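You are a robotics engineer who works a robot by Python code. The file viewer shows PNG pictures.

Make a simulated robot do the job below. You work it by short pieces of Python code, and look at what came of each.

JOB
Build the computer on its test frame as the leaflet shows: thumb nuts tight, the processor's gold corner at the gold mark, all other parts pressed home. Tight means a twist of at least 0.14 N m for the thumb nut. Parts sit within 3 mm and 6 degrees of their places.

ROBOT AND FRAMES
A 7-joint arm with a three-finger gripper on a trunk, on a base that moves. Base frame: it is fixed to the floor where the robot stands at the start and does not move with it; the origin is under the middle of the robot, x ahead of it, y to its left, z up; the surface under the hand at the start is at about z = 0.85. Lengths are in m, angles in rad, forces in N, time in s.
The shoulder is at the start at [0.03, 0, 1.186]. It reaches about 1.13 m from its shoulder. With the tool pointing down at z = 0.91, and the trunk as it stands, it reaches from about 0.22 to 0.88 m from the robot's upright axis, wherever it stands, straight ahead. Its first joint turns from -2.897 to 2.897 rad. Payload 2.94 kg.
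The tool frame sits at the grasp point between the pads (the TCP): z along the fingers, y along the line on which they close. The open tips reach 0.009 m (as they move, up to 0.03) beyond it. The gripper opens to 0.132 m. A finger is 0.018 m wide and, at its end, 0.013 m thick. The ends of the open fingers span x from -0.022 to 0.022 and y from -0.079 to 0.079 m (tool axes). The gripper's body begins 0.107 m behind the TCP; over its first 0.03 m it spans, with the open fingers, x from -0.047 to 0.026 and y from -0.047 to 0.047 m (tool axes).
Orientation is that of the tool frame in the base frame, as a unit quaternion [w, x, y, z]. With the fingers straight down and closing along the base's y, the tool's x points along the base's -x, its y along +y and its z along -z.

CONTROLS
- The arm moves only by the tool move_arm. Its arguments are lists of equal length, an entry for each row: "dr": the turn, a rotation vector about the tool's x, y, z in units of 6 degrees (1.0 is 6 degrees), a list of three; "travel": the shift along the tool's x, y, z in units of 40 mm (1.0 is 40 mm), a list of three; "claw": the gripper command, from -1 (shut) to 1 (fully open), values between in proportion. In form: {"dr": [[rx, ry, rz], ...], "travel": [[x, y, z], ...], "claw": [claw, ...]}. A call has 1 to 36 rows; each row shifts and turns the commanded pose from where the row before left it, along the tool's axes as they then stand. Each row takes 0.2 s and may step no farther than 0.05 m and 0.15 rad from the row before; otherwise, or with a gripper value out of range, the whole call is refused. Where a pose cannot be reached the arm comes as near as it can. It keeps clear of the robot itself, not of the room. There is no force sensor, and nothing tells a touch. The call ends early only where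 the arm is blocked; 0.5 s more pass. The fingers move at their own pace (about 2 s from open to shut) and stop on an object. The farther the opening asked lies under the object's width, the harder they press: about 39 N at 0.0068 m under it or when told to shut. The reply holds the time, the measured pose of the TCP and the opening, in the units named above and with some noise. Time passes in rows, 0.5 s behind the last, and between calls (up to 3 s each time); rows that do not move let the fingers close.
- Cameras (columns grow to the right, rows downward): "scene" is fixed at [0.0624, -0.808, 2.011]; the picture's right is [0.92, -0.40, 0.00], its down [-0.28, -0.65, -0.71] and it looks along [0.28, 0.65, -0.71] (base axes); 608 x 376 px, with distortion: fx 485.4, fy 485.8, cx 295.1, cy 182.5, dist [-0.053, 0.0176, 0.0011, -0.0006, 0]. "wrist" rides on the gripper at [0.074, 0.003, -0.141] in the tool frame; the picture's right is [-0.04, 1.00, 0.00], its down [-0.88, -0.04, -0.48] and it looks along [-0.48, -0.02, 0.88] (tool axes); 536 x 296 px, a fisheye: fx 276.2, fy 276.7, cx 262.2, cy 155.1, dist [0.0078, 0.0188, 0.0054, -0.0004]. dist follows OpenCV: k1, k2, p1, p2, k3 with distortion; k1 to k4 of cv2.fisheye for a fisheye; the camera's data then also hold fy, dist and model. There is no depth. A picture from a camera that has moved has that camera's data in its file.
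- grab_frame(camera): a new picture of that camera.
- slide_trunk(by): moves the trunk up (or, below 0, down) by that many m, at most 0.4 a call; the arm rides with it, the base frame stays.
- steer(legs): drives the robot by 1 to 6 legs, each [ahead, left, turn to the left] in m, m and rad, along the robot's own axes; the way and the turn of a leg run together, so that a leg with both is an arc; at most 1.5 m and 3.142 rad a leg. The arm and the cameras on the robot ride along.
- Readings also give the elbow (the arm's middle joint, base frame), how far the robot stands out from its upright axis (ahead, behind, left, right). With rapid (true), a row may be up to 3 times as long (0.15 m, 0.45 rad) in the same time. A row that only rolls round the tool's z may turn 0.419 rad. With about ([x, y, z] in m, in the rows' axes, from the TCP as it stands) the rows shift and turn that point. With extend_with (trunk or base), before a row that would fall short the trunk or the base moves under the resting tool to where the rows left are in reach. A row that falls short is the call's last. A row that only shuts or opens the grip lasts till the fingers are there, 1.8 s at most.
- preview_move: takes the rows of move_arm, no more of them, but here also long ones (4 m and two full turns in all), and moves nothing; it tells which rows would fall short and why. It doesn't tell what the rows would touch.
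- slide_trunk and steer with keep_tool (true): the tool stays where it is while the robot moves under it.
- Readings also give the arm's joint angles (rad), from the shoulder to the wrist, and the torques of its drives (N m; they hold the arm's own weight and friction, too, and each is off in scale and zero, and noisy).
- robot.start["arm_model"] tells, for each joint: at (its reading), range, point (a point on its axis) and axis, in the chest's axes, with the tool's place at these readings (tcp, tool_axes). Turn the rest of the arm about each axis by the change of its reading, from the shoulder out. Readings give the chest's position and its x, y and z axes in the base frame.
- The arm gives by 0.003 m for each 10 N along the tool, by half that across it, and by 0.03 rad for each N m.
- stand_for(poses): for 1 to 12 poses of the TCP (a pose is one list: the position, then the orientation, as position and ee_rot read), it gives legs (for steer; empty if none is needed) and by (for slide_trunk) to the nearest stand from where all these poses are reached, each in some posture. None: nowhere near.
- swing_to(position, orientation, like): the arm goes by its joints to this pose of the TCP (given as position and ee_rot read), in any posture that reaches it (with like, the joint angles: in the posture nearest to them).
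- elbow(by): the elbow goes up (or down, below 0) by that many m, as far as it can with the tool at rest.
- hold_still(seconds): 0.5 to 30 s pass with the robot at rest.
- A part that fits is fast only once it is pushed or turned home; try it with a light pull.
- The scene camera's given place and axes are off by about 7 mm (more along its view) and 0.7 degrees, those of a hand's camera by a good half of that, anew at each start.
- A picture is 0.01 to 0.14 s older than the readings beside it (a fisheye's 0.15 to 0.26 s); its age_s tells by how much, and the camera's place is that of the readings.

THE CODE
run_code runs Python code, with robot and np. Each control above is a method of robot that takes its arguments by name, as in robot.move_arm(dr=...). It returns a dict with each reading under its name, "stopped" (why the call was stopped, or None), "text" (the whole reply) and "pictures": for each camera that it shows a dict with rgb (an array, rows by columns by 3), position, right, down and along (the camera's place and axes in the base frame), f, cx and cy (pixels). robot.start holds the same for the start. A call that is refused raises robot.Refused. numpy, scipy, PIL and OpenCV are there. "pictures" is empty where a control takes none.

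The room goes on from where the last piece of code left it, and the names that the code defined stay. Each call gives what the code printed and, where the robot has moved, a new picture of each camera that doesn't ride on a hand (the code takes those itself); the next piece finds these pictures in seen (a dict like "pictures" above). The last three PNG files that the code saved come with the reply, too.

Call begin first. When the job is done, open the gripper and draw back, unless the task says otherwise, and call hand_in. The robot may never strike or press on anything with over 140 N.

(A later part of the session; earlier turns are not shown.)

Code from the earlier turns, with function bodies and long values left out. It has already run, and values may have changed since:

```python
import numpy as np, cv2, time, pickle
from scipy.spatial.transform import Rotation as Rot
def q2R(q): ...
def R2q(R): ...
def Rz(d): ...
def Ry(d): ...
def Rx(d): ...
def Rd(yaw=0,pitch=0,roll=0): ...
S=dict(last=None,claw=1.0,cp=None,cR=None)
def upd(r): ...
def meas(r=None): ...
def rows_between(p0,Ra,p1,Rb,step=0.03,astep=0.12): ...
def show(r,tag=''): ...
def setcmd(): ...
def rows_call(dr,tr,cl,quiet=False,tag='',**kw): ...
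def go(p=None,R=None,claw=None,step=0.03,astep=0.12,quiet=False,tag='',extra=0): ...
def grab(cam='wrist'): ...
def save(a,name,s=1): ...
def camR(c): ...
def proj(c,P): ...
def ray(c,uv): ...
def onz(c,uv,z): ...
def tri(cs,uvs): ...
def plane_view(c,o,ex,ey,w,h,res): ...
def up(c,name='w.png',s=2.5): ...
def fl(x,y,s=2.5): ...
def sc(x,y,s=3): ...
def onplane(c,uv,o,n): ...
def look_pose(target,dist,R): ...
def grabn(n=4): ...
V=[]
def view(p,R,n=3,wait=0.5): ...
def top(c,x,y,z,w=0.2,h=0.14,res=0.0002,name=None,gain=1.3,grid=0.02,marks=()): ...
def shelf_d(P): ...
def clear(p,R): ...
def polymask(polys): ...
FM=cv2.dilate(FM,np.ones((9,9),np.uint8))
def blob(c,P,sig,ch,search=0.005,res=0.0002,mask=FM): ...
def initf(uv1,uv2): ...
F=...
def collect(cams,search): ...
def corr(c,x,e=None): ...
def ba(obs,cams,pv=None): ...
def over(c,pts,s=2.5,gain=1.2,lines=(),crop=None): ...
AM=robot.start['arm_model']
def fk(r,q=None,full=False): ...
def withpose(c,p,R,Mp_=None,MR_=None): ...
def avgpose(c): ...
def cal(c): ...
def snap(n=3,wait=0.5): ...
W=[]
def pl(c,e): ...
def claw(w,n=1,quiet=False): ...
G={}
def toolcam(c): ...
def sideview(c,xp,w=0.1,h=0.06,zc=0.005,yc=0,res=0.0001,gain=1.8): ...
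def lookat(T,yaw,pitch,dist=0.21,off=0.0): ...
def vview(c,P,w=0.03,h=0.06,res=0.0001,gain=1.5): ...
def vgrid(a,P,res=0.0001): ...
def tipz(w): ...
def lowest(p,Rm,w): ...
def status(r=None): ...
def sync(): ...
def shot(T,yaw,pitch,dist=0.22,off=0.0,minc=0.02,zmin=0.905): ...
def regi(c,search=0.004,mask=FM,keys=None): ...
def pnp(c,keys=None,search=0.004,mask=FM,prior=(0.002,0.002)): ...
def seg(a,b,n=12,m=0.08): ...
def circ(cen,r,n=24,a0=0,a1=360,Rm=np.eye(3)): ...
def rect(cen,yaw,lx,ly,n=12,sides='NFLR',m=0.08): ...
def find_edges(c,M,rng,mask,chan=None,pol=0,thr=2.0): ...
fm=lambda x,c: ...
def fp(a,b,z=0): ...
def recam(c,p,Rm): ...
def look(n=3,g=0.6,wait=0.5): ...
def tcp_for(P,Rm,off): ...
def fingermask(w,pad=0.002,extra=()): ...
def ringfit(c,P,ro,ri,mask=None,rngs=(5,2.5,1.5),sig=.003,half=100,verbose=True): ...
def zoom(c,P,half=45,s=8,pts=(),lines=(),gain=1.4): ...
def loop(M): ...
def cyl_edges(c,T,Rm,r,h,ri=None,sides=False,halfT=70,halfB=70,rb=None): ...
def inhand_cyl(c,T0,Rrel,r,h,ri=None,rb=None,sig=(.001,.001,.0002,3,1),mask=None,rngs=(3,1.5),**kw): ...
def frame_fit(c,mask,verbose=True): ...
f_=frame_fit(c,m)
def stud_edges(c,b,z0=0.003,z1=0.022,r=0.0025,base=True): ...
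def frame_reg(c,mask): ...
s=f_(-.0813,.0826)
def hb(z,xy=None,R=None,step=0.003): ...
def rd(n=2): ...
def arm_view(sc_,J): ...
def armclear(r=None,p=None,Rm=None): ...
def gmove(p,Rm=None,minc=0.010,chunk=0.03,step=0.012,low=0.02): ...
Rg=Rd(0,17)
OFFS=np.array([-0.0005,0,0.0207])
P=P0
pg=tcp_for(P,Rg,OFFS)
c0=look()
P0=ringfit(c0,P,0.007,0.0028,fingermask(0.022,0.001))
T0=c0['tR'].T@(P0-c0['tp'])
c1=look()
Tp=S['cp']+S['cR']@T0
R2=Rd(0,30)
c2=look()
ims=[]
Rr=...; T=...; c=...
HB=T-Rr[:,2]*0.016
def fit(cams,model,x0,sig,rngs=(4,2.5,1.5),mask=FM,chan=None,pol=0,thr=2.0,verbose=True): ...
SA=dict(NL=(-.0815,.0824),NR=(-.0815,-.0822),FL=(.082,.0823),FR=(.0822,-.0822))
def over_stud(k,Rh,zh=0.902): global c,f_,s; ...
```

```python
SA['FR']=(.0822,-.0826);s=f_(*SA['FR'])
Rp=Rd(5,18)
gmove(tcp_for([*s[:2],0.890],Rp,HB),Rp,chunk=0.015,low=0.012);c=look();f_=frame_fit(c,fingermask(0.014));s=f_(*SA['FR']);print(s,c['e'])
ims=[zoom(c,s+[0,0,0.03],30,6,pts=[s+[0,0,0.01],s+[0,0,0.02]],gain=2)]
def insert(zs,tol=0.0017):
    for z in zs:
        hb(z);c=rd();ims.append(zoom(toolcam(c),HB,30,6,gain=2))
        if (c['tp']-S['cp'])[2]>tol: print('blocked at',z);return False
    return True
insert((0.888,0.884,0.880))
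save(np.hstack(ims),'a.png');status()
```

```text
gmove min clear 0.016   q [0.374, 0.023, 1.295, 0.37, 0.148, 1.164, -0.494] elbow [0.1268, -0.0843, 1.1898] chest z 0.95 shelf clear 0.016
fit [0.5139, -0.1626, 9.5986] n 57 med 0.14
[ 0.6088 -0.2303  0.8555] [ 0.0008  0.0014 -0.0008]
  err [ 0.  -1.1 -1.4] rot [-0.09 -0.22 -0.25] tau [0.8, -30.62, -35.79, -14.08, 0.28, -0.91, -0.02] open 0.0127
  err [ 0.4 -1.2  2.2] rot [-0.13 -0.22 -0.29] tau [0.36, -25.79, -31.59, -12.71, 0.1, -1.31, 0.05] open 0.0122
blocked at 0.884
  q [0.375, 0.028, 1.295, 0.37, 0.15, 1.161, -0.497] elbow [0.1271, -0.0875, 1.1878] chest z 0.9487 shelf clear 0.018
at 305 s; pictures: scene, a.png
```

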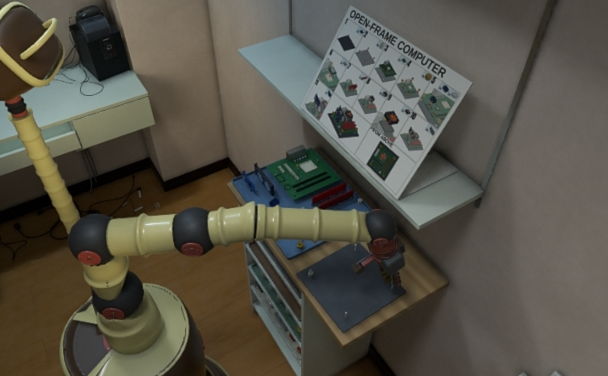

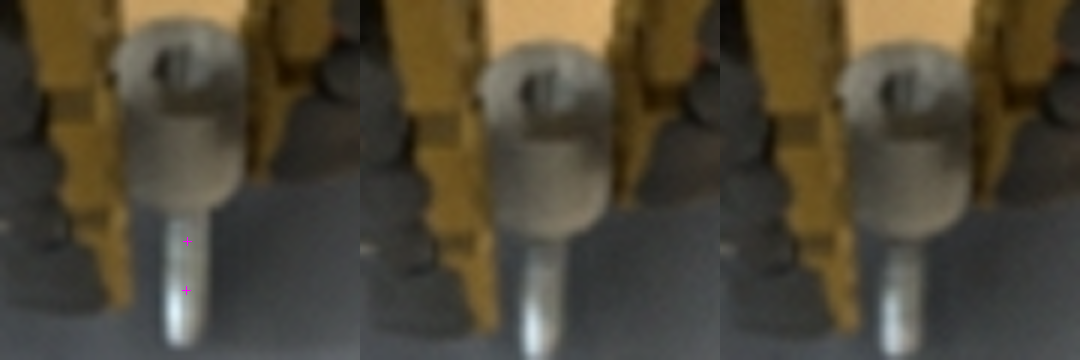

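```python
def servo(target,off,tol=0.00045,n=6,gain=0.8,z=None,verbose=True):
    "target(c)->world point for the tool point off; corrects x,y"
    for i in range(n):
        c=look(2);T=np.array(target(c));cur=S['cp']+c['tR']@off;d=T-cur
        if z is not None: d[2]=z-cur[2]
        if verbose: print('  servo d',(d*1e3).round(2))
        if np.hypot(d[0],d[1])<tol and abs(d[2])<0.001: return c,True
        go(S['cp']+d*gain,quiet=True)
    return c,False
def down(dz,step=0.003,n=2):
    go(S['cp']+[0,0,-dz],step=step,quiet=True);return rd(n)
hb(0.889)
m14=fingermask(0.014)
c,ok=servo(lambda c:frame_fit(c,m14,False)(*SA['FR']),HB,z=0.8885)
ims=[zoom(toolcam(c),HB,30,6,gain=2)]
def insert(dzs,tol=0.0017):
    for dz in dzs:
        c=down(dz);ims.append(zoom(toolcam(c),HB,30,6,gain=2));print('   z',round((c['tp']+c['tR']@HB)[2],4))
        if (c['tp']-S['cp'])[2]>tol: print('blocked');return False
    return True
insert((0.004,0.003,0.004))
save(np.hstack(ims),'a.png');status()
```

```text
servo d [-0.85  0.91 -0.22]
  servo d [-0.43 -0.21  0.33]
  servo d [ 0.12  0.04 -0.16]
  err [-0.2 -0.4  0.1] rot [-0.14 -0.24 -0.27] tau [0.95, -30.13, -35.9, -14.1, 0.32, -0.91, -0.01] open 0.0122
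   z 0.8847
  err [ 0.   0.  -0.7] rot [-0.14 -0.2  -0.27] tau [0.39, -30.85, -35.7, -13.93, 0.26, -0.82, 0.03] open 0.0122
   z 0.881
  err [-0.2  0.4  0.6] rot [-0.11 -0.22 -0.27] tau [0.33, -30.14, -36.01, -13.87, 0.27, -0.88, 0.0] open 0.0122
   z 0.8782
  q [0.374, 0.019, 1.307, 0.382, 0.152, 1.145, -0.499] elbow [0.1283, -0.0855, 1.186] chest z 0.9487 shelf clear 0.021
at 312 s; pictures: scene, a.png
```

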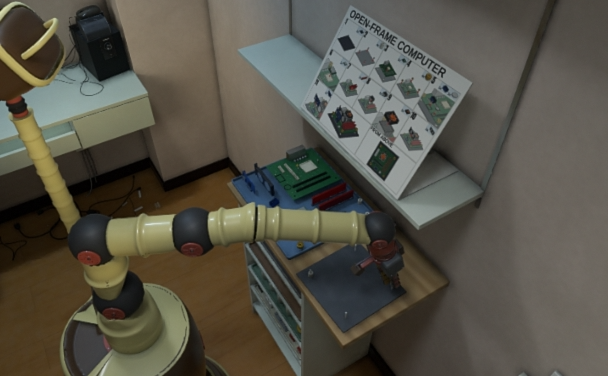

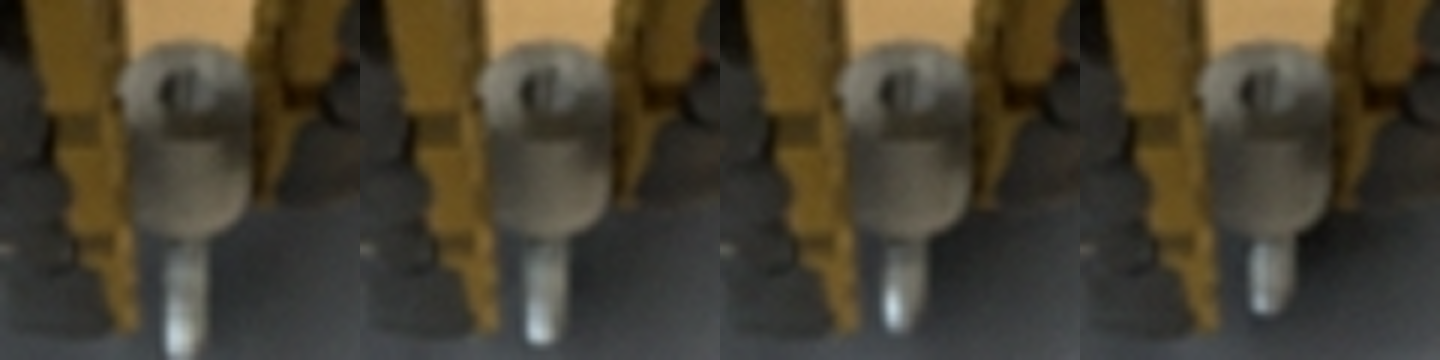

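```python
ims=[]
if insert((0.007,0.007,0.005)):
    down(0.0045);go(S['cp']+[0,0,0.003],quiet=True)
    claw(0.03)
    gmove(S['cp']+[-0.04,0,0.025],Rd(5,22));c=look();ims.append(zoom(c,s+[0,0,0.015],30,6,gain=2))
    save(np.hstack(ims),'a.png')
    gmove([0.50,-0.15,0.95],Rd(5,25))
    gmove([0.53,0.06,0.95],Rd(5,30),chunk=0.08,step=0.03);c=look();save(over(c,[F['s2'][0],F['s3'][0]]),'b.png')
```

```text
err [-0.7  0.3  2. ] rot [-0.18 -0.2  -0.24] tau [0.9, -30.63, -35.68, -13.9, 0.28, -0.84, -0.02] open 0.0122
   z 0.8726
blocked
at 313 s; pictures: scene
```

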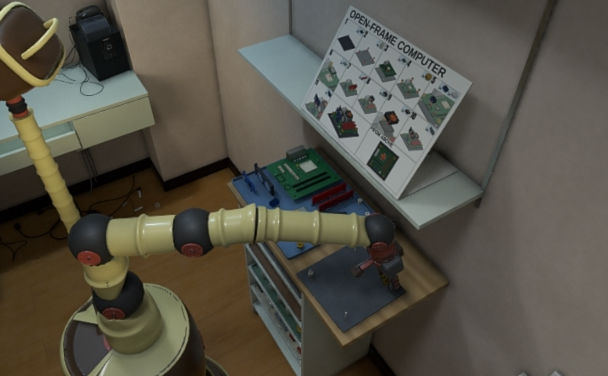

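```python
def chain(r):
    q=np.array(r['joint angles']);T=np.eye(4);C=np.array(r['chest axes']).T;pts=[];axs=[];Rs=[]
    for i in range(7):
        a=np.array(AM['axis'][i]);a/=np.linalg.norm(a);pt=np.array(AM['point'][i])
        pts.append(C@(T@np.r_[pt,1])[:3]);axs.append(C@T[:3,:3]@a)
        Ri=Rot.from_rotvec(a*(q[i]-AM['at'][i])).as_matrix();Ti=np.eye(4);Ti[:3,:3]=Ri;Ti[:3,3]=pt-Ri@pt;T=T@Ti;Rs.append(C@T[:3,:3])
    return np.array(pts),np.array(axs),Rs,C@(T@np.r_[AM['tcp'],1])[:3]
def gfeat(r,j):
    pts,axs,Rs,tp=chain(r);u=np.cross([0,0,1.],axs[j])
    return np.concatenate([Rs[i].T@u for i in range(j,7)]+[[1]])
free=[c['r'] for c in V+W[:len(W)]]
def gfit():
    global GM
    GM={}
    for j in range(1,6):
        A=np.array([gfeat(r,j) for r in free]);y=np.array([r['joint torques'][j] for r in free]);w=np.ones(len(y))
        for it in range(8):
            th=np.linalg.solve(A.T@(A*w[:,None])+1e-4*np.eye(A.shape[1]),A.T@(w*y));e=y-A@th;w=1/(1+(e/(2*np.median(np.abs(e))+1e-3))**2)
        GM[j]=th;print(j,'mad',np.median(np.abs(e)).round(2),end='; ')
gfit()
TS=np.array([0.4,0.7,0.7,0.5,0.12,0.35])
def force(r=None,full=False):
    "force of the world on the tool at the TCP (base axes), N"
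    r=r or S['last'];pts,axs,Rs,tp=chain(r);tp=tp+meas(r)[1][:,2]*0.03
    dt=np.array([r['joint torques'][0]-0.6]+[r['joint torques'][j]-gfeat(r,j)@GM[j] for j in range(1,6)])
    Jm=np.array([np.cross(axs[j],tp-pts[j]) for j in range(6)])
    return (np.linalg.lstsq(Jm/TS[:,None],-dt/TS,rcond=None)[0],dt) if full else np.linalg.lstsq(Jm/TS[:,None],-dt/TS,rcond=None)[0]
print()
for i in range(len(W)-40,len(W)): print(i,force(W[i]['r']).round(1),((W[i]['tp']-W[i]['cp'])*1e3).round(1))
```

```text
1 mad 0.24; 2 mad 0.19; 3 mad 0.22; 4 mad 0.03; 5 mad 0.04; 
46 [0.3 0.3 0.2] [1.6 0.1 0.4]
47 [-0.2 -0.4  0.5] [2.  0.5 0.1]
48 [ 0.3 -0.1  0.1] [1.5 0.6 0.2]
49 [-0.1  0.2 -0.5] [ 2.2  1.7 -0.4]
50 [ 0.9 -0.1 -0.6] [ 1.2  0.8 -3. ]
51 [ 0.5  0.7 -0.2] [ 0.8  0.5 -0.3]
52 [ 0.2 -0.   0.1] [1.9 1.  0.3]
53 [-0.2 -0.2  0.5] [-0.3 -0.7 -0.2]
54 [0.5 0.4 0.2] [-0.4  0.3 -0.1]
55 [0.2 0.3 0.2] [-0.5 -0.3 -0.4]
56 [-0.   0.1 -0.4] [-0.5  0.5  0.4]
57 [-0.5  0.5  0.8] [-0.8 -0.7  0.9]
58 [-2.9  0.9 -0.2] [-0.8 -0.6 -0.3]
59 [ 0.3 -0.  -0.2] [-0.9 -0.  -0.1]
60 [-3.6  1.   1.2] [-0.9 -1.1  0.6]
61 [-2.9  1.5  1.1] [-0.2 -0.1  0.5]
62 [-3.   0.8  1.1] [-0.4 -0.7 -0.1]
63 [-2.9  1.6  0.9] [-0.2 -0.6  0.3]
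64 [-4.3  1.9  4.7] [-0.7 -0.3  1.2]
65 [-4.9  2.3  6.7] [-0.7 -0.4  2.7]
66 [-5.9  2.3  9.1] [-0.7 -0.4  4.1]
67 [ 0.   0.2 -0.2] [-0.3 -0.1  0.4]
68 [ 0.7 -0.2 -0.3] [ 0.6  0.  -3.2]
69 [ 0.3  0.2 -0. ] [-0.4 -1.1  2.8]
70 [-1.   0.2  0.9] [0.7 0.7 3.6]
71 [ 0.3 -0.2  4.2] [-0.6  0.1 -2.2]
72 [ 0.6 -0.   0.2] [ 0.2 -0.2 -1. ]
73 [ 0.  -0.1 -0.1] [-0.7  0.2  0.4]
74 [-0.1  0.2  0.1] [-0.1 -0.1  0.4]
75 [-0.3  0.2  0.1] [-0.7  0.4 -0.2]
76 [ 0.  -0.2 -0.2] [ 0.5  0.8 -0.5]
77 [-0.2  0.2 -0. ] [ 0.  -1.1 -1.4]
78 [-4.1  1.3  6.6] [ 0.4 -1.2  2.2]
79 [-0.2  0.1 -0.4] [ 0.4 -0.1 -0.3]
80 [-0.3 -0.1  0.1] [ 0.8 -0.5 -0.4]
81 [-0.4 -0.   0.3] [-0.3 -0.   0.2]
82 [-0.5  0.3  0.2] [-0.2 -0.4  0.1]
83 [ 0.3 -0.1 -0.2] [ 0.   0.  -0.7]
84 [-0.3  0.   0.3] [-0.2  0.4  0.6]
85 [ 0.2  0.2 -0.1] [-0.7  0.3  2. ]
at 313 s; pictures: none, as the robot has not moved
```

```python
def rd(n=2):
    c=snap(n);c['F']=force(c['r']);print('  err',((c['tp']-S['cp'])*1e3).round(1),'F',c['F'].round(1),'t7',c['r']['joint torques'][6],'open',c['r']['opening'],end=' ');return c
def insert(dzs,fmax=4,off=None,half=30,sc=6):
    off=HB if off is None else off
    for dz in dzs:
        c=down(dz);ims.append(zoom(toolcam(c),off,half,sc,gain=2));print('z',round((c['tp']+c['tR']@off)[2],4))
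        if c['F'][2]>fmax: print('contact');return False
    return True
ims=[]
insert((0.006,0.005,0.003,0.002,0.002,0.002,0.002))
zb_=(W[-1]['tp']+W[-1]['tR']@HB)[2];assert zb_<0.859
go(S['cp']+[0,0,0.002],quiet=True)
claw(0.03)
gmove(S['cp']+[-0.04,0,0.025],Rd(5,22));c=look()
save(zoom(c,s+[0,0,0.015],40,8,gain=2),'a.png')
gmove([0.50,-0.15,0.95],Rd(5,25))
gmove([0.53,0.06,0.95],Rd(5,30),chunk=0.08,step=0.03);c=look();save(over(c,[F['s2'][0],F['s3'][0]]),'b.png')
```

```text
err [-0.4  0.3  0.3] F [-0.4 -0.4 -0. ] t7 0.02 open 0.0122 z 0.865
  err [-0.2  0.6 -0.5] F [-0.1 -0.1  0.4] t7 -0.07 open 0.0122 z 0.8591
  err [0.5 1.1 0.3] F [-0.4 -0.6  1.4] t7 0.0 open 0.0122 z 0.857
  err [0.5 1.1 2.3] F [-1.4  0.   4. ] t7 0.07 open 0.0122 z 0.857
contact
claw 0.0300 t=319 p [ 0.6002 -0.2306  0.893 ] open 0.0301  err mm [-0.4  0.7  1.8] deg [-0.17 -0.08 -0.27] 
gmove min clear 0.046   q [0.412, -0.204, 1.443, 0.497, 0.204, 1.061, -0.562] elbow [0.073, -0.0727, 1.1964] chest z 0.9413 shelf clear 0.076
gmove min clear 0.087   q [0.321, -0.585, 1.588, 0.768, 0.204, 0.976, -0.485] elbow [-0.0087, -0.0274, 1.2368] chest z 0.9658 shelf clear 0.129
gmove min clear 0.099   q [-0.103, -0.63, 1.574, 0.869, -0.014, 0.799, 0.023] elbow [-0.0164, 0.009, 1.2447] chest z 0.9664 shelf clear 0.099
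at 331 s; pictures: scene, a.png, b.png
```

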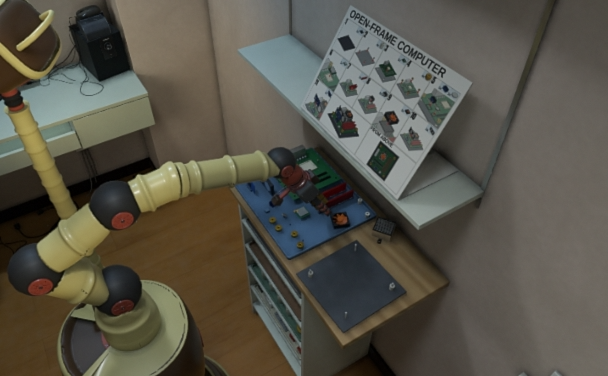

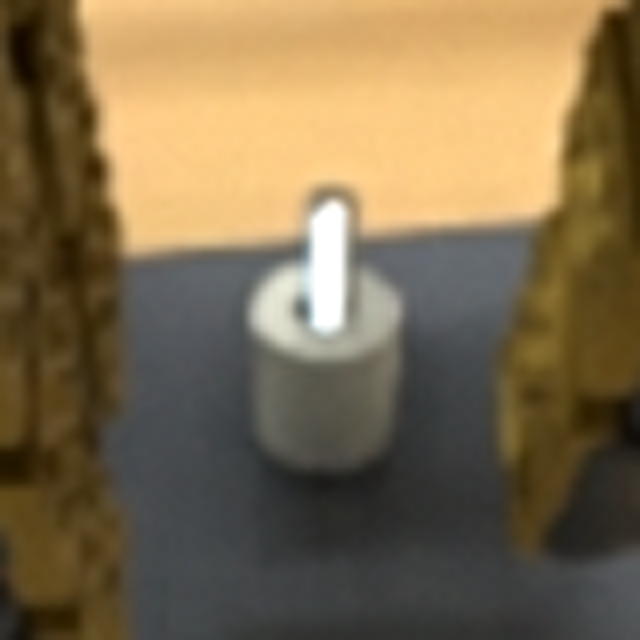

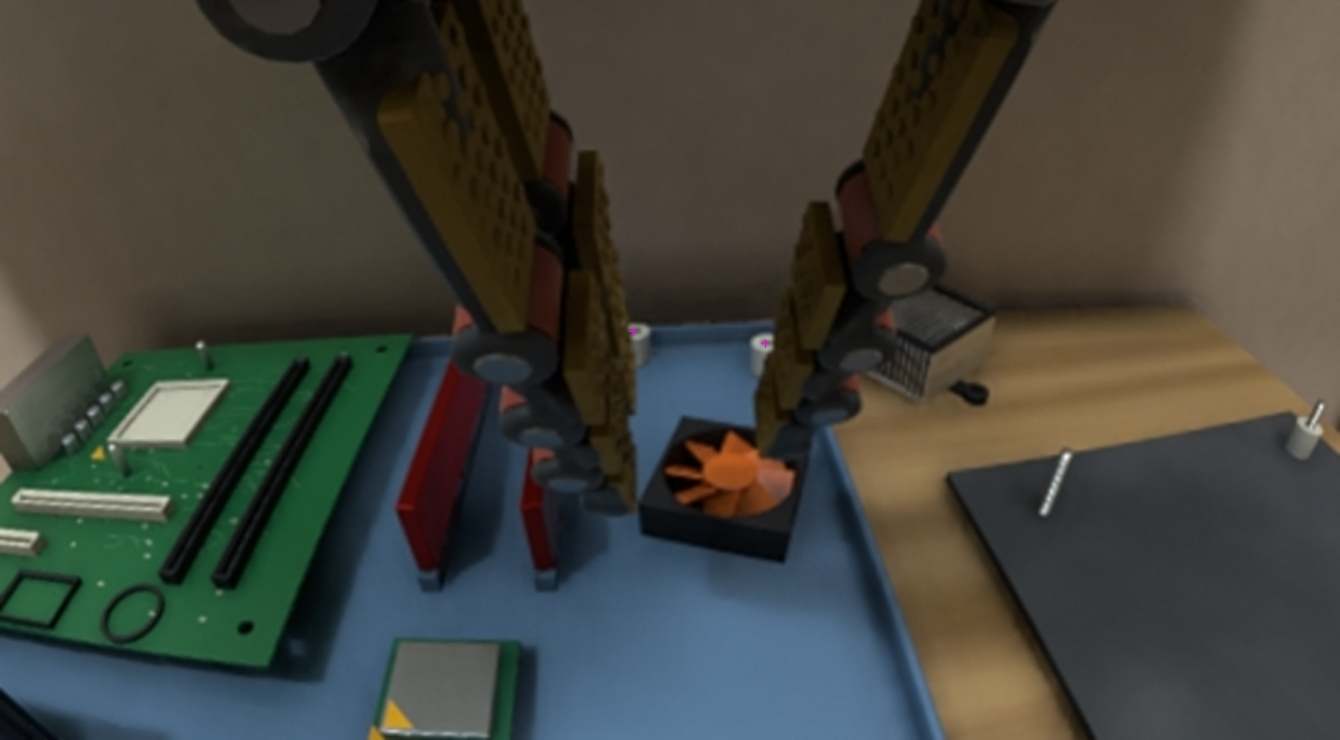

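```python
claw(0.132)
gmove([0.58,0.075,0.935],Rd(6,32));B1=look();up(B1,'a.png')
gmove([0.57,0.0,0.94],Rd(40,30));B2=look();up(B2,'b.png')
gmove([0.54,0.15,0.95],Rd(-30,28),chunk=0.05,step=0.02);B3=look();up(B3,'c.png')
```

```text
claw 0.1320 t=333 p [0.5308 0.0609 0.9505] open 0.1317  err mm [1.2 0.  0.3] deg [ 0.   -0.05 -0.13] 
gmove min clear 0.062   q [-0.112, -0.452, 1.532, 0.763, -0.002, 0.733, 0.01] elbow [0.0293, 0.0139, 1.2355] chest z 0.9664 shelf clear 0.062
gmove min clear 0.050   q [0.157, -0.339, 1.477, 0.66, 0.468, 1.023, -1.037] elbow [0.0515, -0.0204, 1.2289] chest z 0.9603 shelf clear 0.050
gmove min clear 0.047   q [-0.391, -0.326, 1.393, 0.689, -0.438, 1.103, 1.07] elbow [0.0436, 0.0529, 1.2238] chest z 0.9403 shelf clear 0.047
at 349 s; pictures: scene, a.png, b.png, c.png
```

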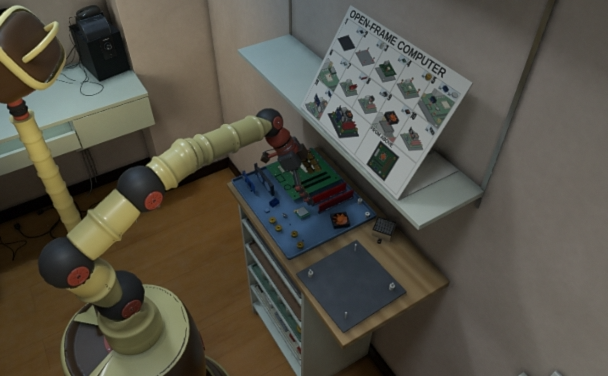

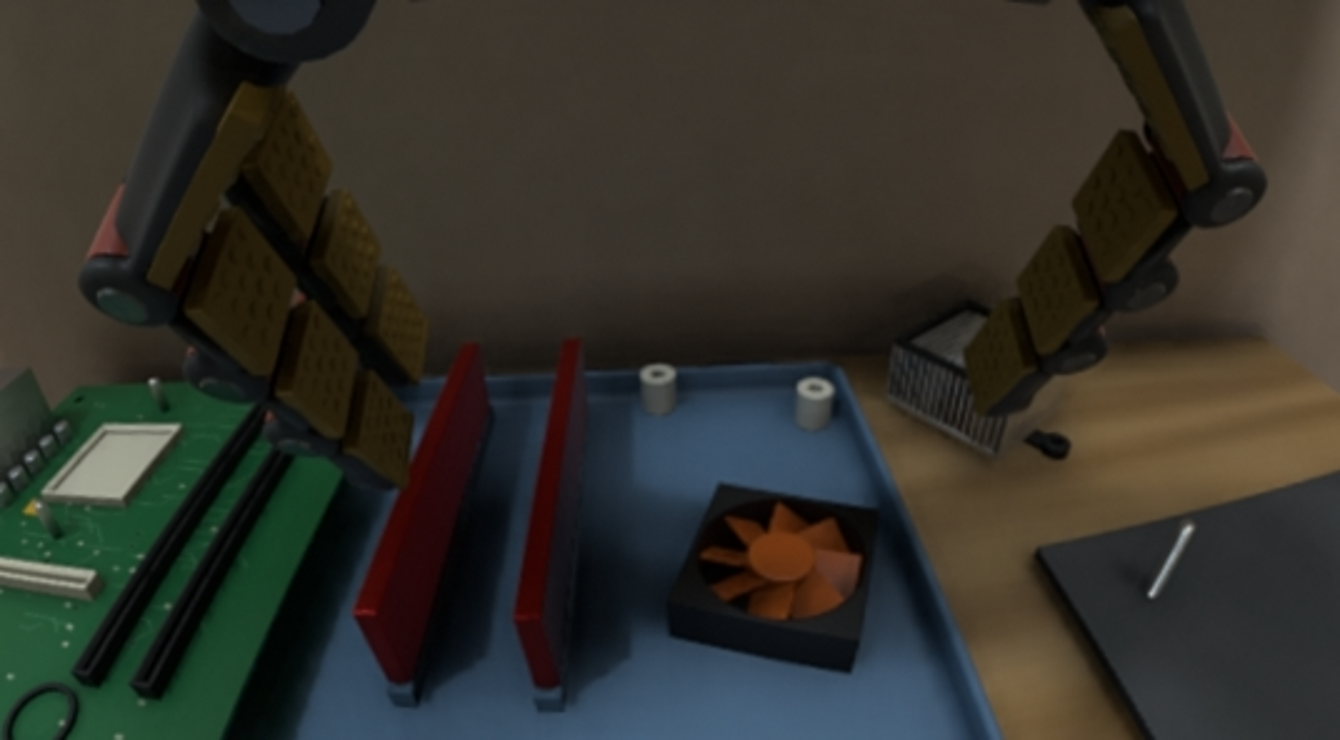

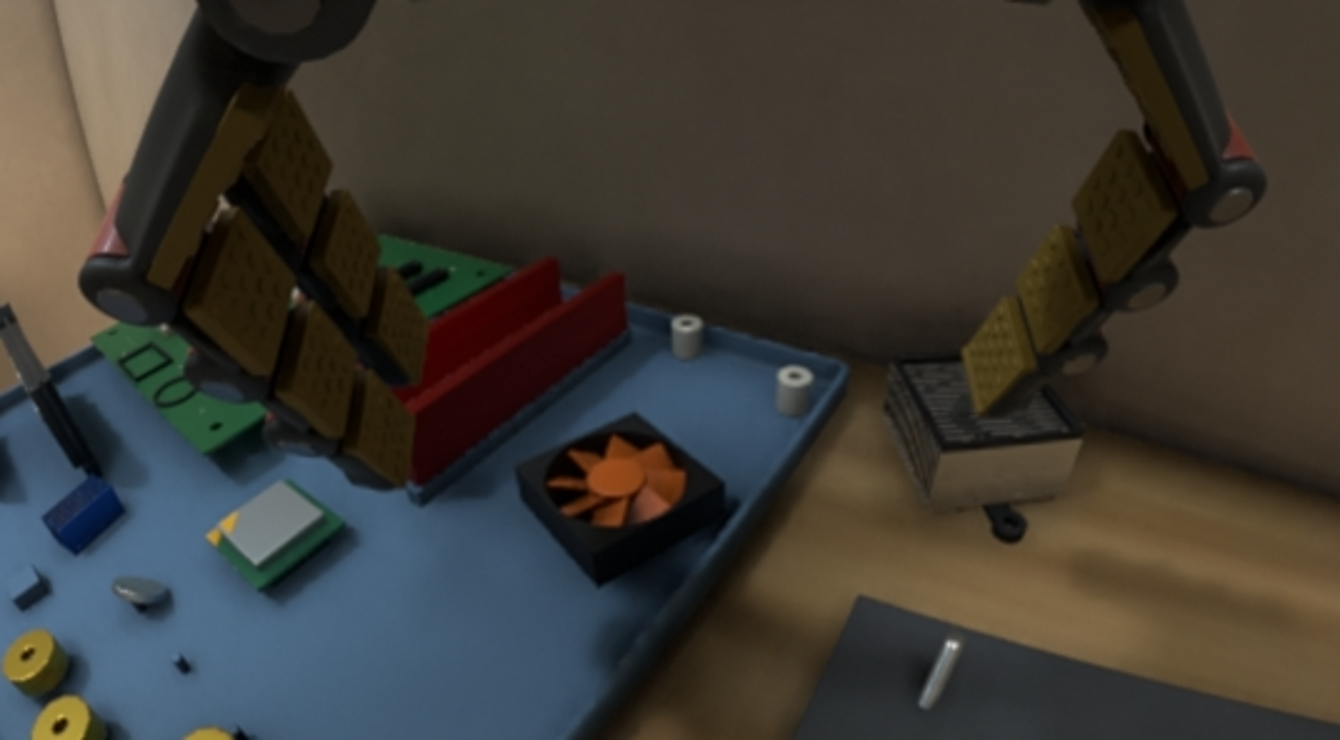

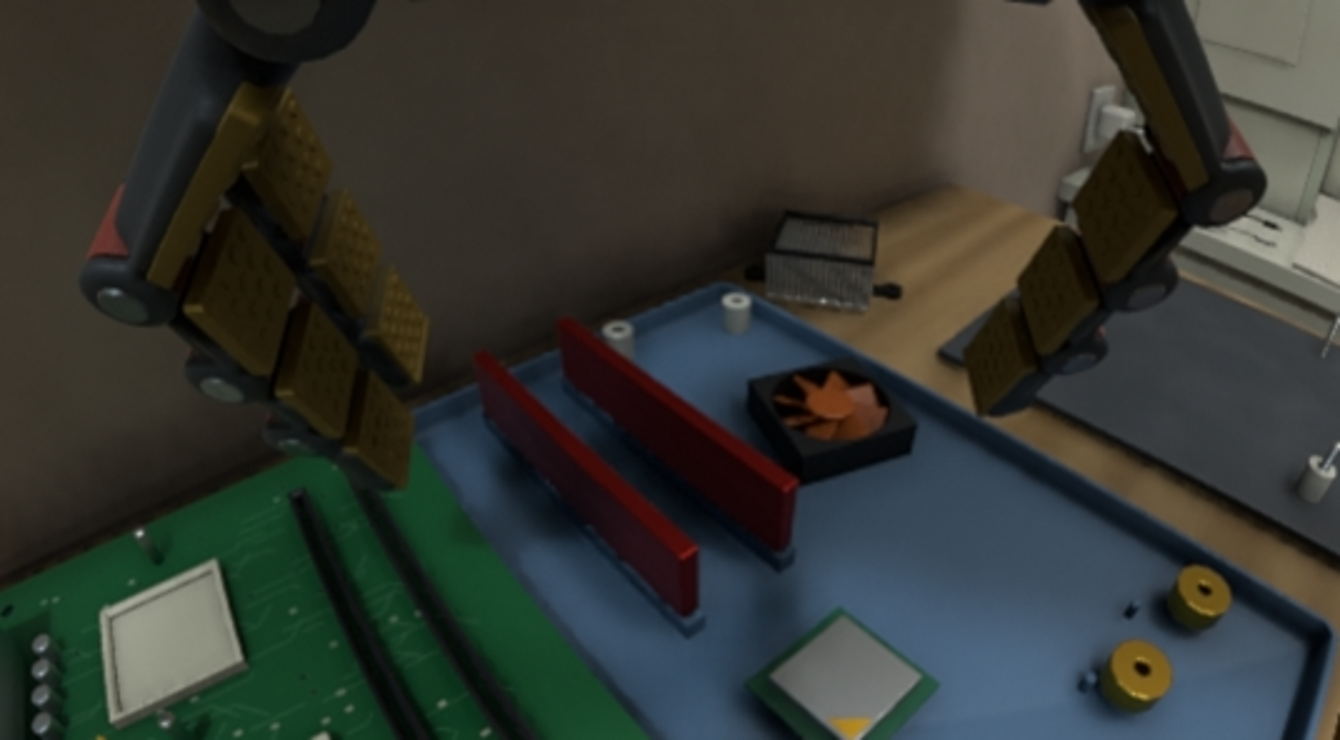

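```python
def T3(name,*a):
    cs=[c for c,u in zip((B1,B2,B3),a) if u];P,e=tri(cs,[fl(*u) for u in a if u]);print(name,P,np.abs(e).max());return P
T3('rim corner',(832,365),(846,364),(722,286))
T3('ram2 far top',(572,341),(618,275),(566,321))
T3('ram2 near top',(526,617),None,(789,484))
T3('ram1 far top',(471,345),(552,260),(481,354))
T3('ram1 near top',(366,613),None,(689,551))
T3('ram2 stand near',(549,700),(417,494),(784,556))
T3('ram2 near bottom',(548,686),None,(781,550))
fan=[T3('fan FL',(720,485),(636,413),(748,379)),T3('fan FR',(879,508),(724,484),(862,358)),T3('fan NR',(860,634),(594,554),(916,425)),T3('fan NL',(668,604),(515,468),(799,455))]
T3('fan hub',(780,555),(615,477),(828,401))
T3('cooler top1',(891,346),(889,361),(768,254));T3('cooler top2',None,(941,449),(873,263));T3('cooler top3',None,(1083,432),(879,221));T3('cooler top4',(971,301),None,(785,211))
T3('ear',(1052,441),(1011,523),(890,288))
T3('s2',(658,373),(687,323),(618,329));T3('s3',(815,386),(795,375),(737,300))
save(np.vstack([top(c,0.68,0.06,0.864,0.2,0.09,0.00016,gain=2,grid=0.01,marks=[(*F['s2'][0][:2],0.007),(*F['s3'][0][:2],0.007)]) for c in(B1,B2)]),'a.png')
```

```text
rim corner [0.7087 0.0243 0.8637] 1.4
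ram2 far top [0.6778 0.1274 0.8902] 0.6
ram2 near top [0.5482 0.1122 0.8912] 0.6
ram1 far top [0.6733 0.1673 0.89  ] 0.3
ram1 near top [0.5433 0.1514 0.8908] 0.4
ram2 stand near [0.5474 0.1116 0.8575] 1.0
ram2 near bottom [0.5488 0.1121 0.8605] 0.4
fan FL [0.624  0.0703 0.8687] 0.8
fan FR [0.6088 0.02   0.8708] 1.8
fan NR [0.5624 0.033  0.8691] 1.2
fan NL [0.5746 0.0831 0.8681] 1.3
fan hub [0.5931 0.0524 0.8685] 0.5
cooler top1 [0.6983 0.0016 0.8798] 0.7
cooler top2 [ 0.6561 -0.0367  0.8816] 0.1
cooler top3 [ 0.6928 -0.0801  0.8835] 0.2
cooler top4 [ 0.7392 -0.0452  0.8812] 0.3
ear [ 0.6674 -0.0668  0.8532] 0.8
s2 [0.6903 0.097  0.8694] 0.3
s3 [0.6812 0.0345 0.8699] 0.4
at 349 s; pictures: a.png
```

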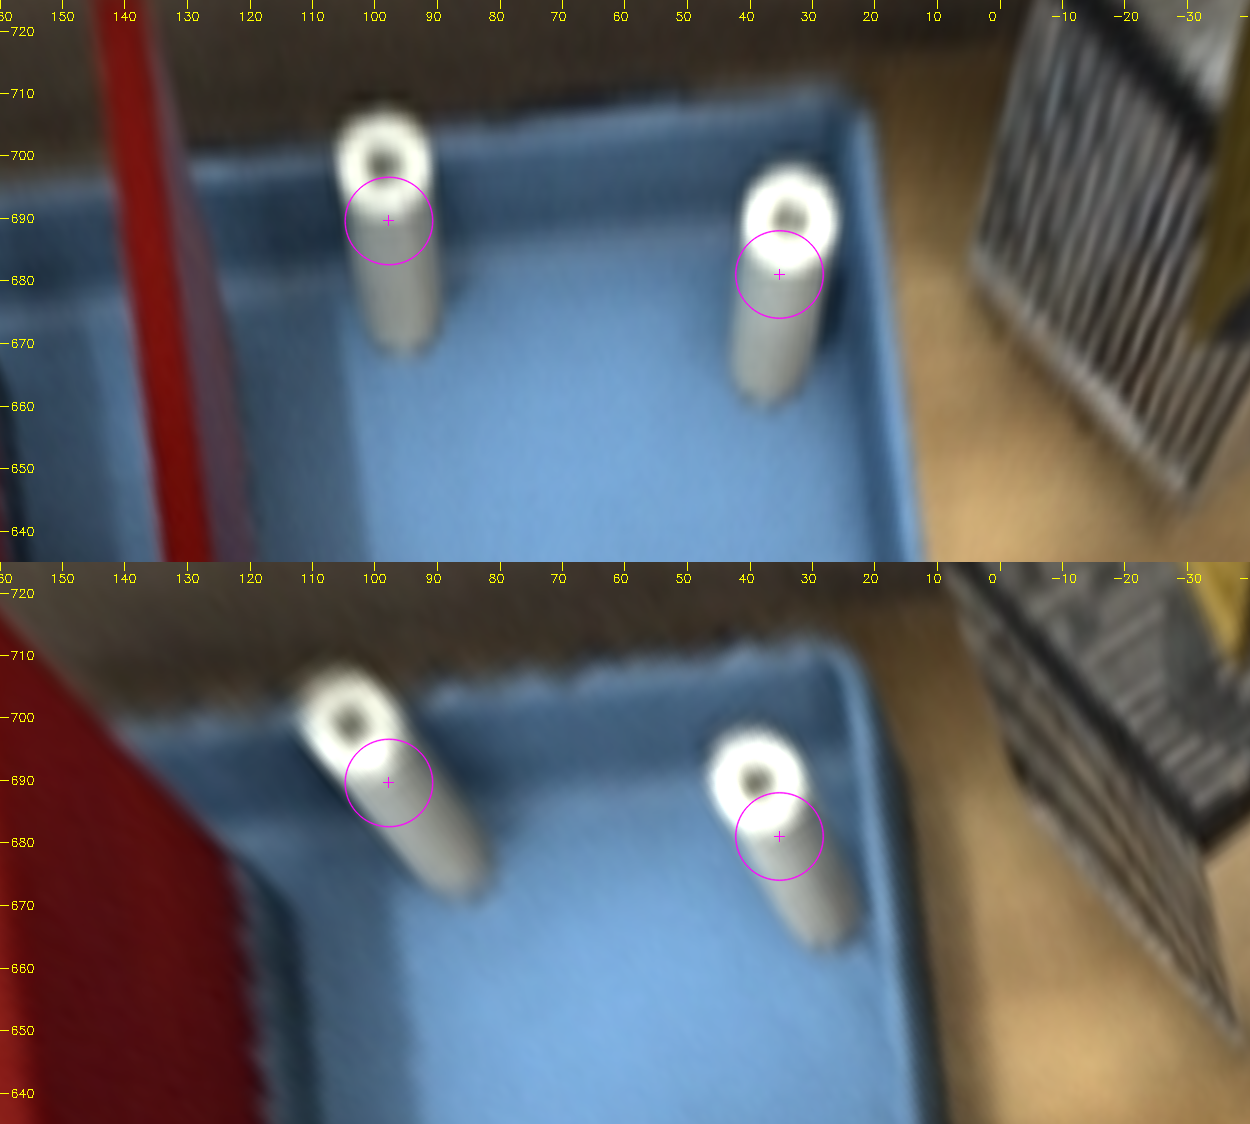

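```python
def boxpts(x0,x1,y0,y1,z0,z1,d=0.002):
    g=[np.linspace(a,b,max(2,int(np.ceil(abs(b-a)/d))+1)) for a,b in((x0,x1),(y0,y1),(z0,z1))]
    P=np.stack(np.meshgrid(*g,indexing='ij'),-1);m=np.ones(P.shape[:3],bool);m[1:-1,1:-1,1:-1]=False;return P[m]
def handpts(w,d=0.002,upper=True):
    tz=tipz(w);L=[]
    for sg,x0,x1 in((1,.004,.022),(1,-.022,-.004),(-1,-.009,.009)):
        L.append(boxpts(x0,x1,sg*w/2,sg*(w/2+.0105),tz-.022,tz,d));L.append(boxpts(x0,x1,sg*w/2,sg*(w/2+.013),tz-.012,tz-.003,d))
        if upper:
            L.append(boxpts(x0-.0015,x1+.0015,sg*w/2,sg*(w/2+.020),tz-.040,tz-.023,0.004));L.append(boxpts(x0-.002,x1+.002,sg*w/2,sg*(w/2+.024),tz-.07,tz-.04,0.006))
    return np.vstack(L)
def boxd(P,cen,yaw,half):
    q=np.abs((P-cen)@Rz(yaw))-half;return np.linalg.norm(np.maximum(q,0),axis=1)+np.minimum(q.max(1),0)
TY=6.8;TC=np.array([0.7095,0.0235,0])
def tp_(u,v,z): return TC+Rz(TY)@np.array([u,v,z])
OB={'floor':(tp_(-.18,.19,0.8436),TY,[.5,.5,.01]),'rimF':(tp_(0,.19,0.857),TY,[.0017,.19,.007]),'rimR':(tp_(-.165,0,0.857),TY,[.165,.0017,.007]),
'ram2':([0.613,0.1198,0.873],TY,[.067,.0035,.018]),'ram1':([0.6083,0.1593,0.873],TY,[.067,.0035,.018]),'fan':([0.5925,0.0516,0.861],-15,[.026,.026,.008]),'cooler':([0.6966,-0.040,0.866],41,[.029,.029,.016]),'wall':(tp_(0.046+0.05,0,1),TY,[.05,1,1])}
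def obs_d(p,Rm,H,obs_=None):
    P=p+H@Rm.T;ds={k:boxd(P,np.array(v[0]),v[1],np.array(v[2])).min() for k,v in (obs_ or OB).items()};k=min(ds,key=ds.get);return ds[k],k
H20=handpts(0.020)
for name in('s3','s2'):
    P=F[name][0];out=[]
    for yw in range(-100,101,10):
        for pt in(15,18,21,25,30):
            for xo in(0,0.0065):
                Rm=Rd(yw+7,pt);best=None
                for dep in np.arange(0.012,0.0029,-0.0005):
                    p=tcp_for(P-[0,0,dep],Rm,[xo+np.tan(np.radians(pt))*dep/2,0,0.029])
                    d,k=obs_d(p,Rm,H20)
                    if d>0.001: best=dep;break
                if best:
                    w=p-Rm[:,2]*0.268;dr=np.array([-0.091,0])-w[:2];dr/=np.linalg.norm(dr)
                    cl=min([shelf_d(w)-0.043]+[shelf_d(w+t*np.r_[dr,0.12])-0.04 for t in np.arange(0.04,0.25,0.01)])
                    out.append((round(best*1e3,1),round(cl*1e3),yw+7,pt,xo,k))
    print(name);[print('  ',o_) for o_ in sorted([o_ for o_ in out if o_[1]>=12],key=lambda o_:-o_[0]-o_[1]*0.02)[:14]]
    [print('  c',o_) for o_ in sorted([o_ for o_ in out if o_[1]>=10 and o_[4]==0],key=lambda o_:-o_[0]-o_[1]*0.02)[:6]]
```

```text
s3
   (np.float64(9.5), 19, 77, 25, 0.0065, 'floor')
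   (np.float64(9.5), 17, -73, 25, 0.0065, 'floor')
   (np.float64(9.5), 14, -83, 25, 0.0065, 'floor')
   (np.float64(8.5), 30, -63, 30, 0.0065, 'floor')
   (np.float64(8.5), 30, 77, 30, 0.0065, 'rimR')
   (np.float64(8.5), 27, -73, 30, 0.0065, 'floor')
   (np.float64(8.5), 24, -83, 30, 0.0065, 'floor')
   (np.float64(7.5), 17, -63, 25, 0.0065, 'rimR')
   (np.float64(7.0), 31, 67, 30, 0.0065, 'rimR')
   (np.float64(7.0), 19, 67, 25, 0.0065, 'rimR')
   (np.float64(6.5), 31, -53, 30, 0.0065, 'rimR')
   (np.float64(6.5), 22, -53, 25, 0, 'floor')
   (np.float64(6.5), 20, -63, 25, 0, 'floor')
   (np.float64(6.5), 19, -53, 25, 0.0065, 'rimR')
  c (np.float64(7.5), 10, -73, 21, 0, 'floor')
  c (np.float64(7.0), 11, -63, 21, 0, 'rimR')
  c (np.float64(6.5), 22, -53, 25, 0, 'floor')
  c (np.float64(6.5), 20, -63, 25, 0, 'floor')
  c (np.float64(6.5), 17, -73, 25, 0, 'floor')
  c (np.float64(6.5), 14, -83, 25, 0, 'floor')
s2
   (np.float64(4.0), 37, 37, 30, 0, 'rimF')
   (np.float64(4.0), 33, 37, 30, 0.0065, 'rimF')
   (np.float64(4.0), 31, 47, 30, 0.0065, 'rimF')
   (np.float64(4.0), 23, 37, 25, 0, 'rimF')
   (np.float64(4.0), 19, 37, 25, 0.0065, 'rimF')
   (np.float64(4.0), 18, 47, 25, 0.0065, 'rimF')
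   (np.float64(4.0), 18, 97, 30, 0.0065, 'rimF')
   (np.float64(4.0), 15, 107, 30, 0.0065, 'rimF')
   (np.float64(3.0), 37, 27, 30, 0, 'ram2')
   (np.float64(3.5), 12, 37, 21, 0, 'ram2')
  c (np.float64(4.0), 37, 37, 30, 0, 'rimF')
  c (np.float64(4.0), 23, 37, 25, 0, 'rimF')
  c (np.float64(3.0), 37, 27, 30, 0, 'ram2')
  c (np.float64(3.5), 12, 37, 21, 0, 'ram2')
at 349 s; pictures: none, as the robot has not moved
```

```python
H19=handpts(0.019)
P=F['s2'][0];out=[]
for yw in (-20,-10,-5,0,5,10,15,20):
    for pt in(18,21,25,30):
      for ro in(-12,-8,-5,0,5,8,12):
        for xo in(0,0.0065):
            Rm=Rd(yw+7,pt,ro);best=None
            for dep in np.arange(0.011,0.0039,-0.001):
                p=tcp_for(P-[0,0,dep],Rm,[xo+np.tan(np.radians(pt))*dep/2,0,0.029])
                d,k=obs_d(p,Rm,H19)
                if d>0.001: best=dep;break
            if best:
                w=p-Rm[:,2]*0.268;dr=np.array([-0.091,0])-w[:2];dr/=np.linalg.norm(dr)
                cl=min([shelf_d(w)-0.043]+[shelf_d(w+t*np.r_[dr,0.12])-0.04 for t in np.arange(0.04,0.25,0.01)])
                out.append((round(best*1e3,1),round(cl*1e3),yw+7,pt,ro,xo,k,round(d*1e3,1),round(obs_d(p,Rm,H19,{'r':OB['ram2']})[0]*1e3,1)))
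[print('  ',o_) for o_ in sorted([o_ for o_ in out if o_[1]>=10],key=lambda o_:-o_[0]-o_[1]*0.02+abs(o_[4])*0.1)[:16]]
[print('  c',o_) for o_ in sorted([o_ for o_ in out if o_[1]>=10 and o_[5]==0],key=lambda o_:-o_[0]-o_[1]*0.02+abs(o_[4])*0.1)[:8]]
print(Rd(0,0,8)[:,2])
Gm=G[0.024];save(np.hstack([sideview(Gm,0.022,0.07,0.10,-0.015,0.02),sideview(Gm,0.009,0.07,0.10,-0.015,-0.02)]),'a.png')
```

```text
(np.float64(7.0), 40, 7, 30, 8, 0.0065, 'rimF', np.float64(1.4), np.float64(1.5))
   (np.float64(6.0), 41, 17, 30, 5, 0, 'floor', np.float64(1.0), np.float64(1.3))
   (np.float64(6.0), 37, 17, 30, 5, 0.0065, 'ram2', np.float64(1.3), np.float64(1.3))
   (np.float64(6.0), 42, 12, 30, 8, 0, 'rimF', np.float64(1.1), np.float64(2.2))
   (np.float64(6.0), 27, 17, 25, 5, 0, 'rimF', np.float64(1.2), np.float64(1.2))
   (np.float64(6.0), 39, 12, 30, 8, 0.0065, 'rimF', np.float64(1.2), np.float64(2.4))
   (np.float64(6.0), 29, 7, 25, 8, 0, 'rimF', np.float64(1.2), np.float64(1.5))
   (np.float64(6.0), 26, 7, 25, 8, 0.0065, 'rimF', np.float64(1.3), np.float64(1.5))
   (np.float64(6.0), 42, 2, 30, 12, 0.0065, 'ram2', np.float64(1.2), np.float64(1.2))
   (np.float64(6.0), 42, 7, 30, 12, 0.0065, 'rimF', np.float64(1.0), np.float64(3.5))
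   (np.float64(5.0), 40, 22, 30, 5, 0, 'rimF', np.float64(1.5), np.float64(2.5))
   (np.float64(5.0), 36, 22, 30, 5, 0.0065, 'rimF', np.float64(1.3), np.float64(2.4))
   (np.float64(5.0), 41, 7, 30, 8, 0, 'ram2', np.float64(1.1), np.float64(1.1))
   (np.float64(5.0), 41, 17, 30, 8, 0, 'rimF', np.float64(1.1), np.float64(3.3))
   (np.float64(5.0), 25, 22, 25, 5, 0, 'rimF', np.float64(1.2), np.float64(2.1))
   (np.float64(5.0), 23, 17, 25, 5, 0.0065, 'ram2', np.float64(1.6), np.float64(1.6))
  c (np.float64(6.0), 41, 17, 30, 5, 0, 'floor', np.float64(1.0), np.float64(1.3))
  c (np.float64(6.0), 42, 12, 30, 8, 0, 'rimF', np.float64(1.1), np.float64(2.2))
  c (np.float64(6.0), 27, 17, 25, 5, 0, 'rimF', np.float64(1.2), np.float64(1.2))
  c (np.float64(6.0), 29, 7, 25, 8, 0, 'rimF', np.float64(1.2), np.float64(1.5))
  c (np.float64(5.0), 40, 22, 30, 5, 0, 'rimF', np.float64(1.5), np.float64(2.5))
  c (np.float64(5.0), 41, 7, 30, 8, 0, 'ram2', np.float64(1.1), np.float64(1.1))
  c (np.float64(5.0), 41, 17, 30, 8, 0, 'rimF', np.float64(1.1), np.float64(3.3))
  c (np.float64(5.0), 25, 22, 25, 5, 0, 'rimF', np.float64(1.2), np.float64(2.1))
[ 0.      0.1392 -0.9903]
at 349 s; pictures: a.png
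```

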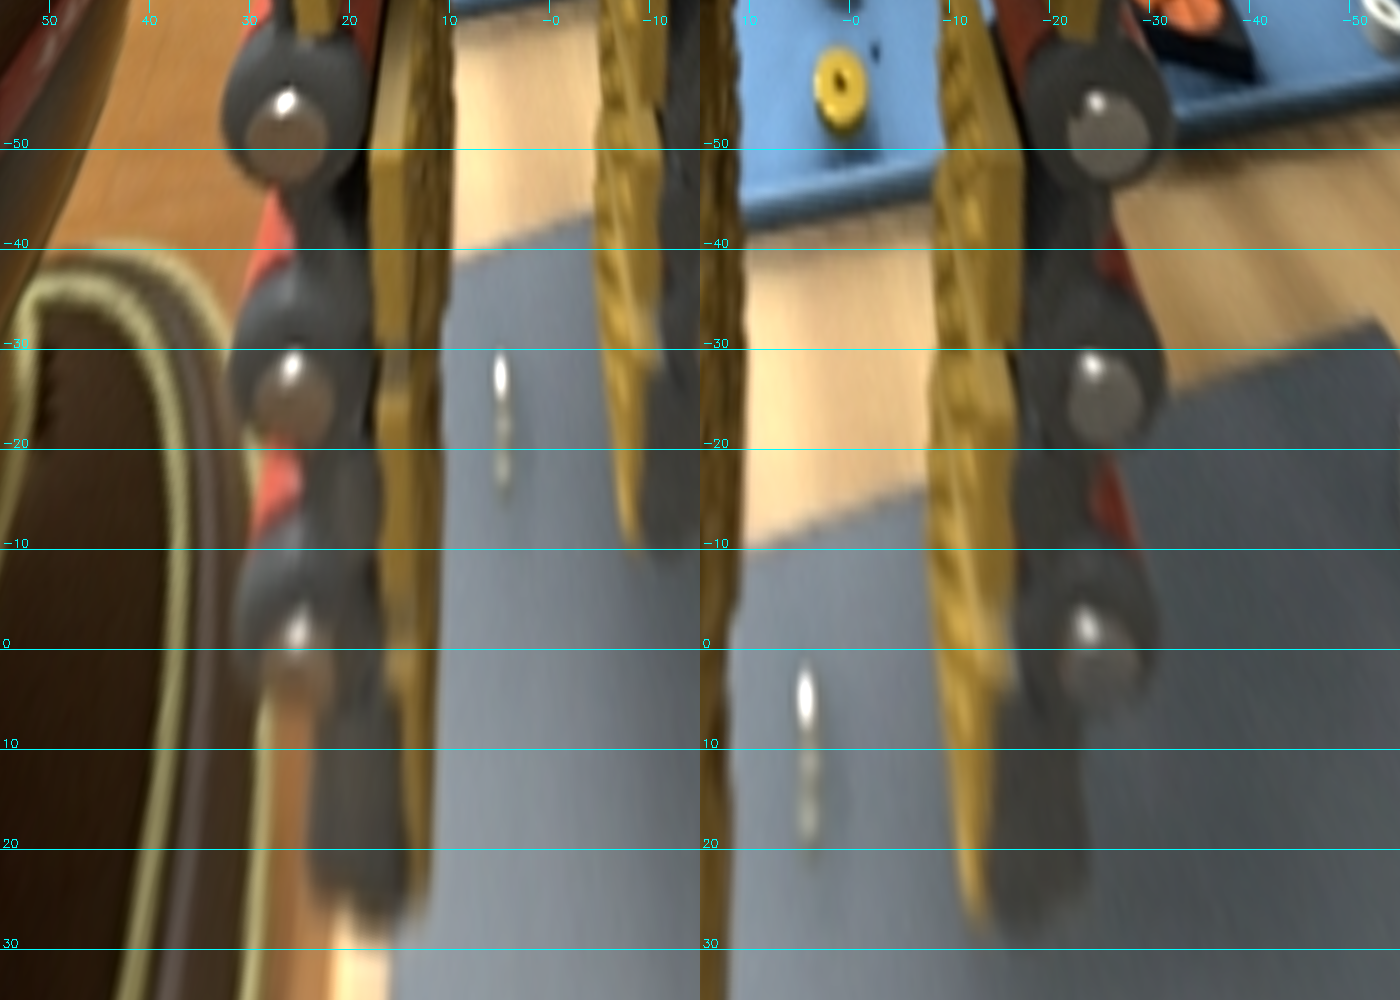

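```python
def pathcheck(p,Rm,w,obs_=None,n=12,start=None):
    H=handpts(w,0.003);pa,Ra=start or (S['cp'],S['cR']);rv=Rot.from_matrix(Ra.T@Rm).as_rotvec()
    return min(obs_d(pa+(np.array(p)-pa)*t,Ra@Rot.from_rotvec(rv*t).as_matrix(),H,obs_) for t in np.linspace(0,1,n))
def smove(p,Rm,w=None,dmin=0.002,obs_=None,**kw):
    d,k=pathcheck(p,Rm,w or S['last']['opening'],obs_);print('fingers %.1f mm from %s;'%(d*1e3,k),end=' ')
    assert d>dmin
    gmove(p,Rm,**kw)
gmove([0.55,0.08,0.955],Rd(-40,32),chunk=0.05,step=0.02);claw(0.028)
P=F['s3'][0].copy()
def spacer_off(pt,dep,xo=0):
    t=np.radians(pt);return np.array([xo+np.tan(t)*dep/2-np.sin(t)*dep,0,0.029-np.cos(t)*dep])
OFFS=spacer_off(25,0.0063);print(OFFS)
Rh=Rd(-50,36)
smove(tcp_for(P+[-0.03,0.015,0.035],Rh,OFFS),Rh)
smove(tcp_for(P+[0,0,0.016],Rh,OFFS),Rh,chunk=0.02);c=look();c=look()
P=ringfit(c,P,0.007,0.0028,fingermask(0.028,0.001));print(P,c['e'],force());save(over(c,[P],gain=1.6),'a.png')
```

```text
gmove min clear 0.041   q [-0.311, -0.344, 1.403, 0.709, -0.522, 1.107, 1.19] elbow [0.0426, 0.0427, 1.2241] chest z 0.9403 shelf clear 0.041
claw 0.0280 t=352 p [0.5495 0.0807 0.9551] open 0.0284  err mm [-0.5  0.7  0.1] deg [ 0.28 -0.26 -0.3 ] 
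[-0.0012  0.      0.0233]
fingers 25.8 mm from fan; gmove min clear 0.011   q [-0.279, 0.059, 1.534, 0.056, -0.599, 1.265, 1.278] elbow [0.137, 0.0643, 1.1362] chest z 0.957 shelf clear 0.021
fingers 11.5 mm from rimR; gmove min clear 0.030   q [-0.246, 0.176, 1.456, 0.045, -0.597, 1.22, 1.265] elbow [0.1628, 0.0621, 1.1267] chest z 0.9628 shelf clear 0.039
fit [0.681, 0.0362, 0.007, 0.0026] n 40 med 0.10
[0.681  0.0362 0.8696] [-0.0003 -0.0002  0.0003] [0.3421 0.483  0.0987]
at 361 s; pictures: scene, a.png
```

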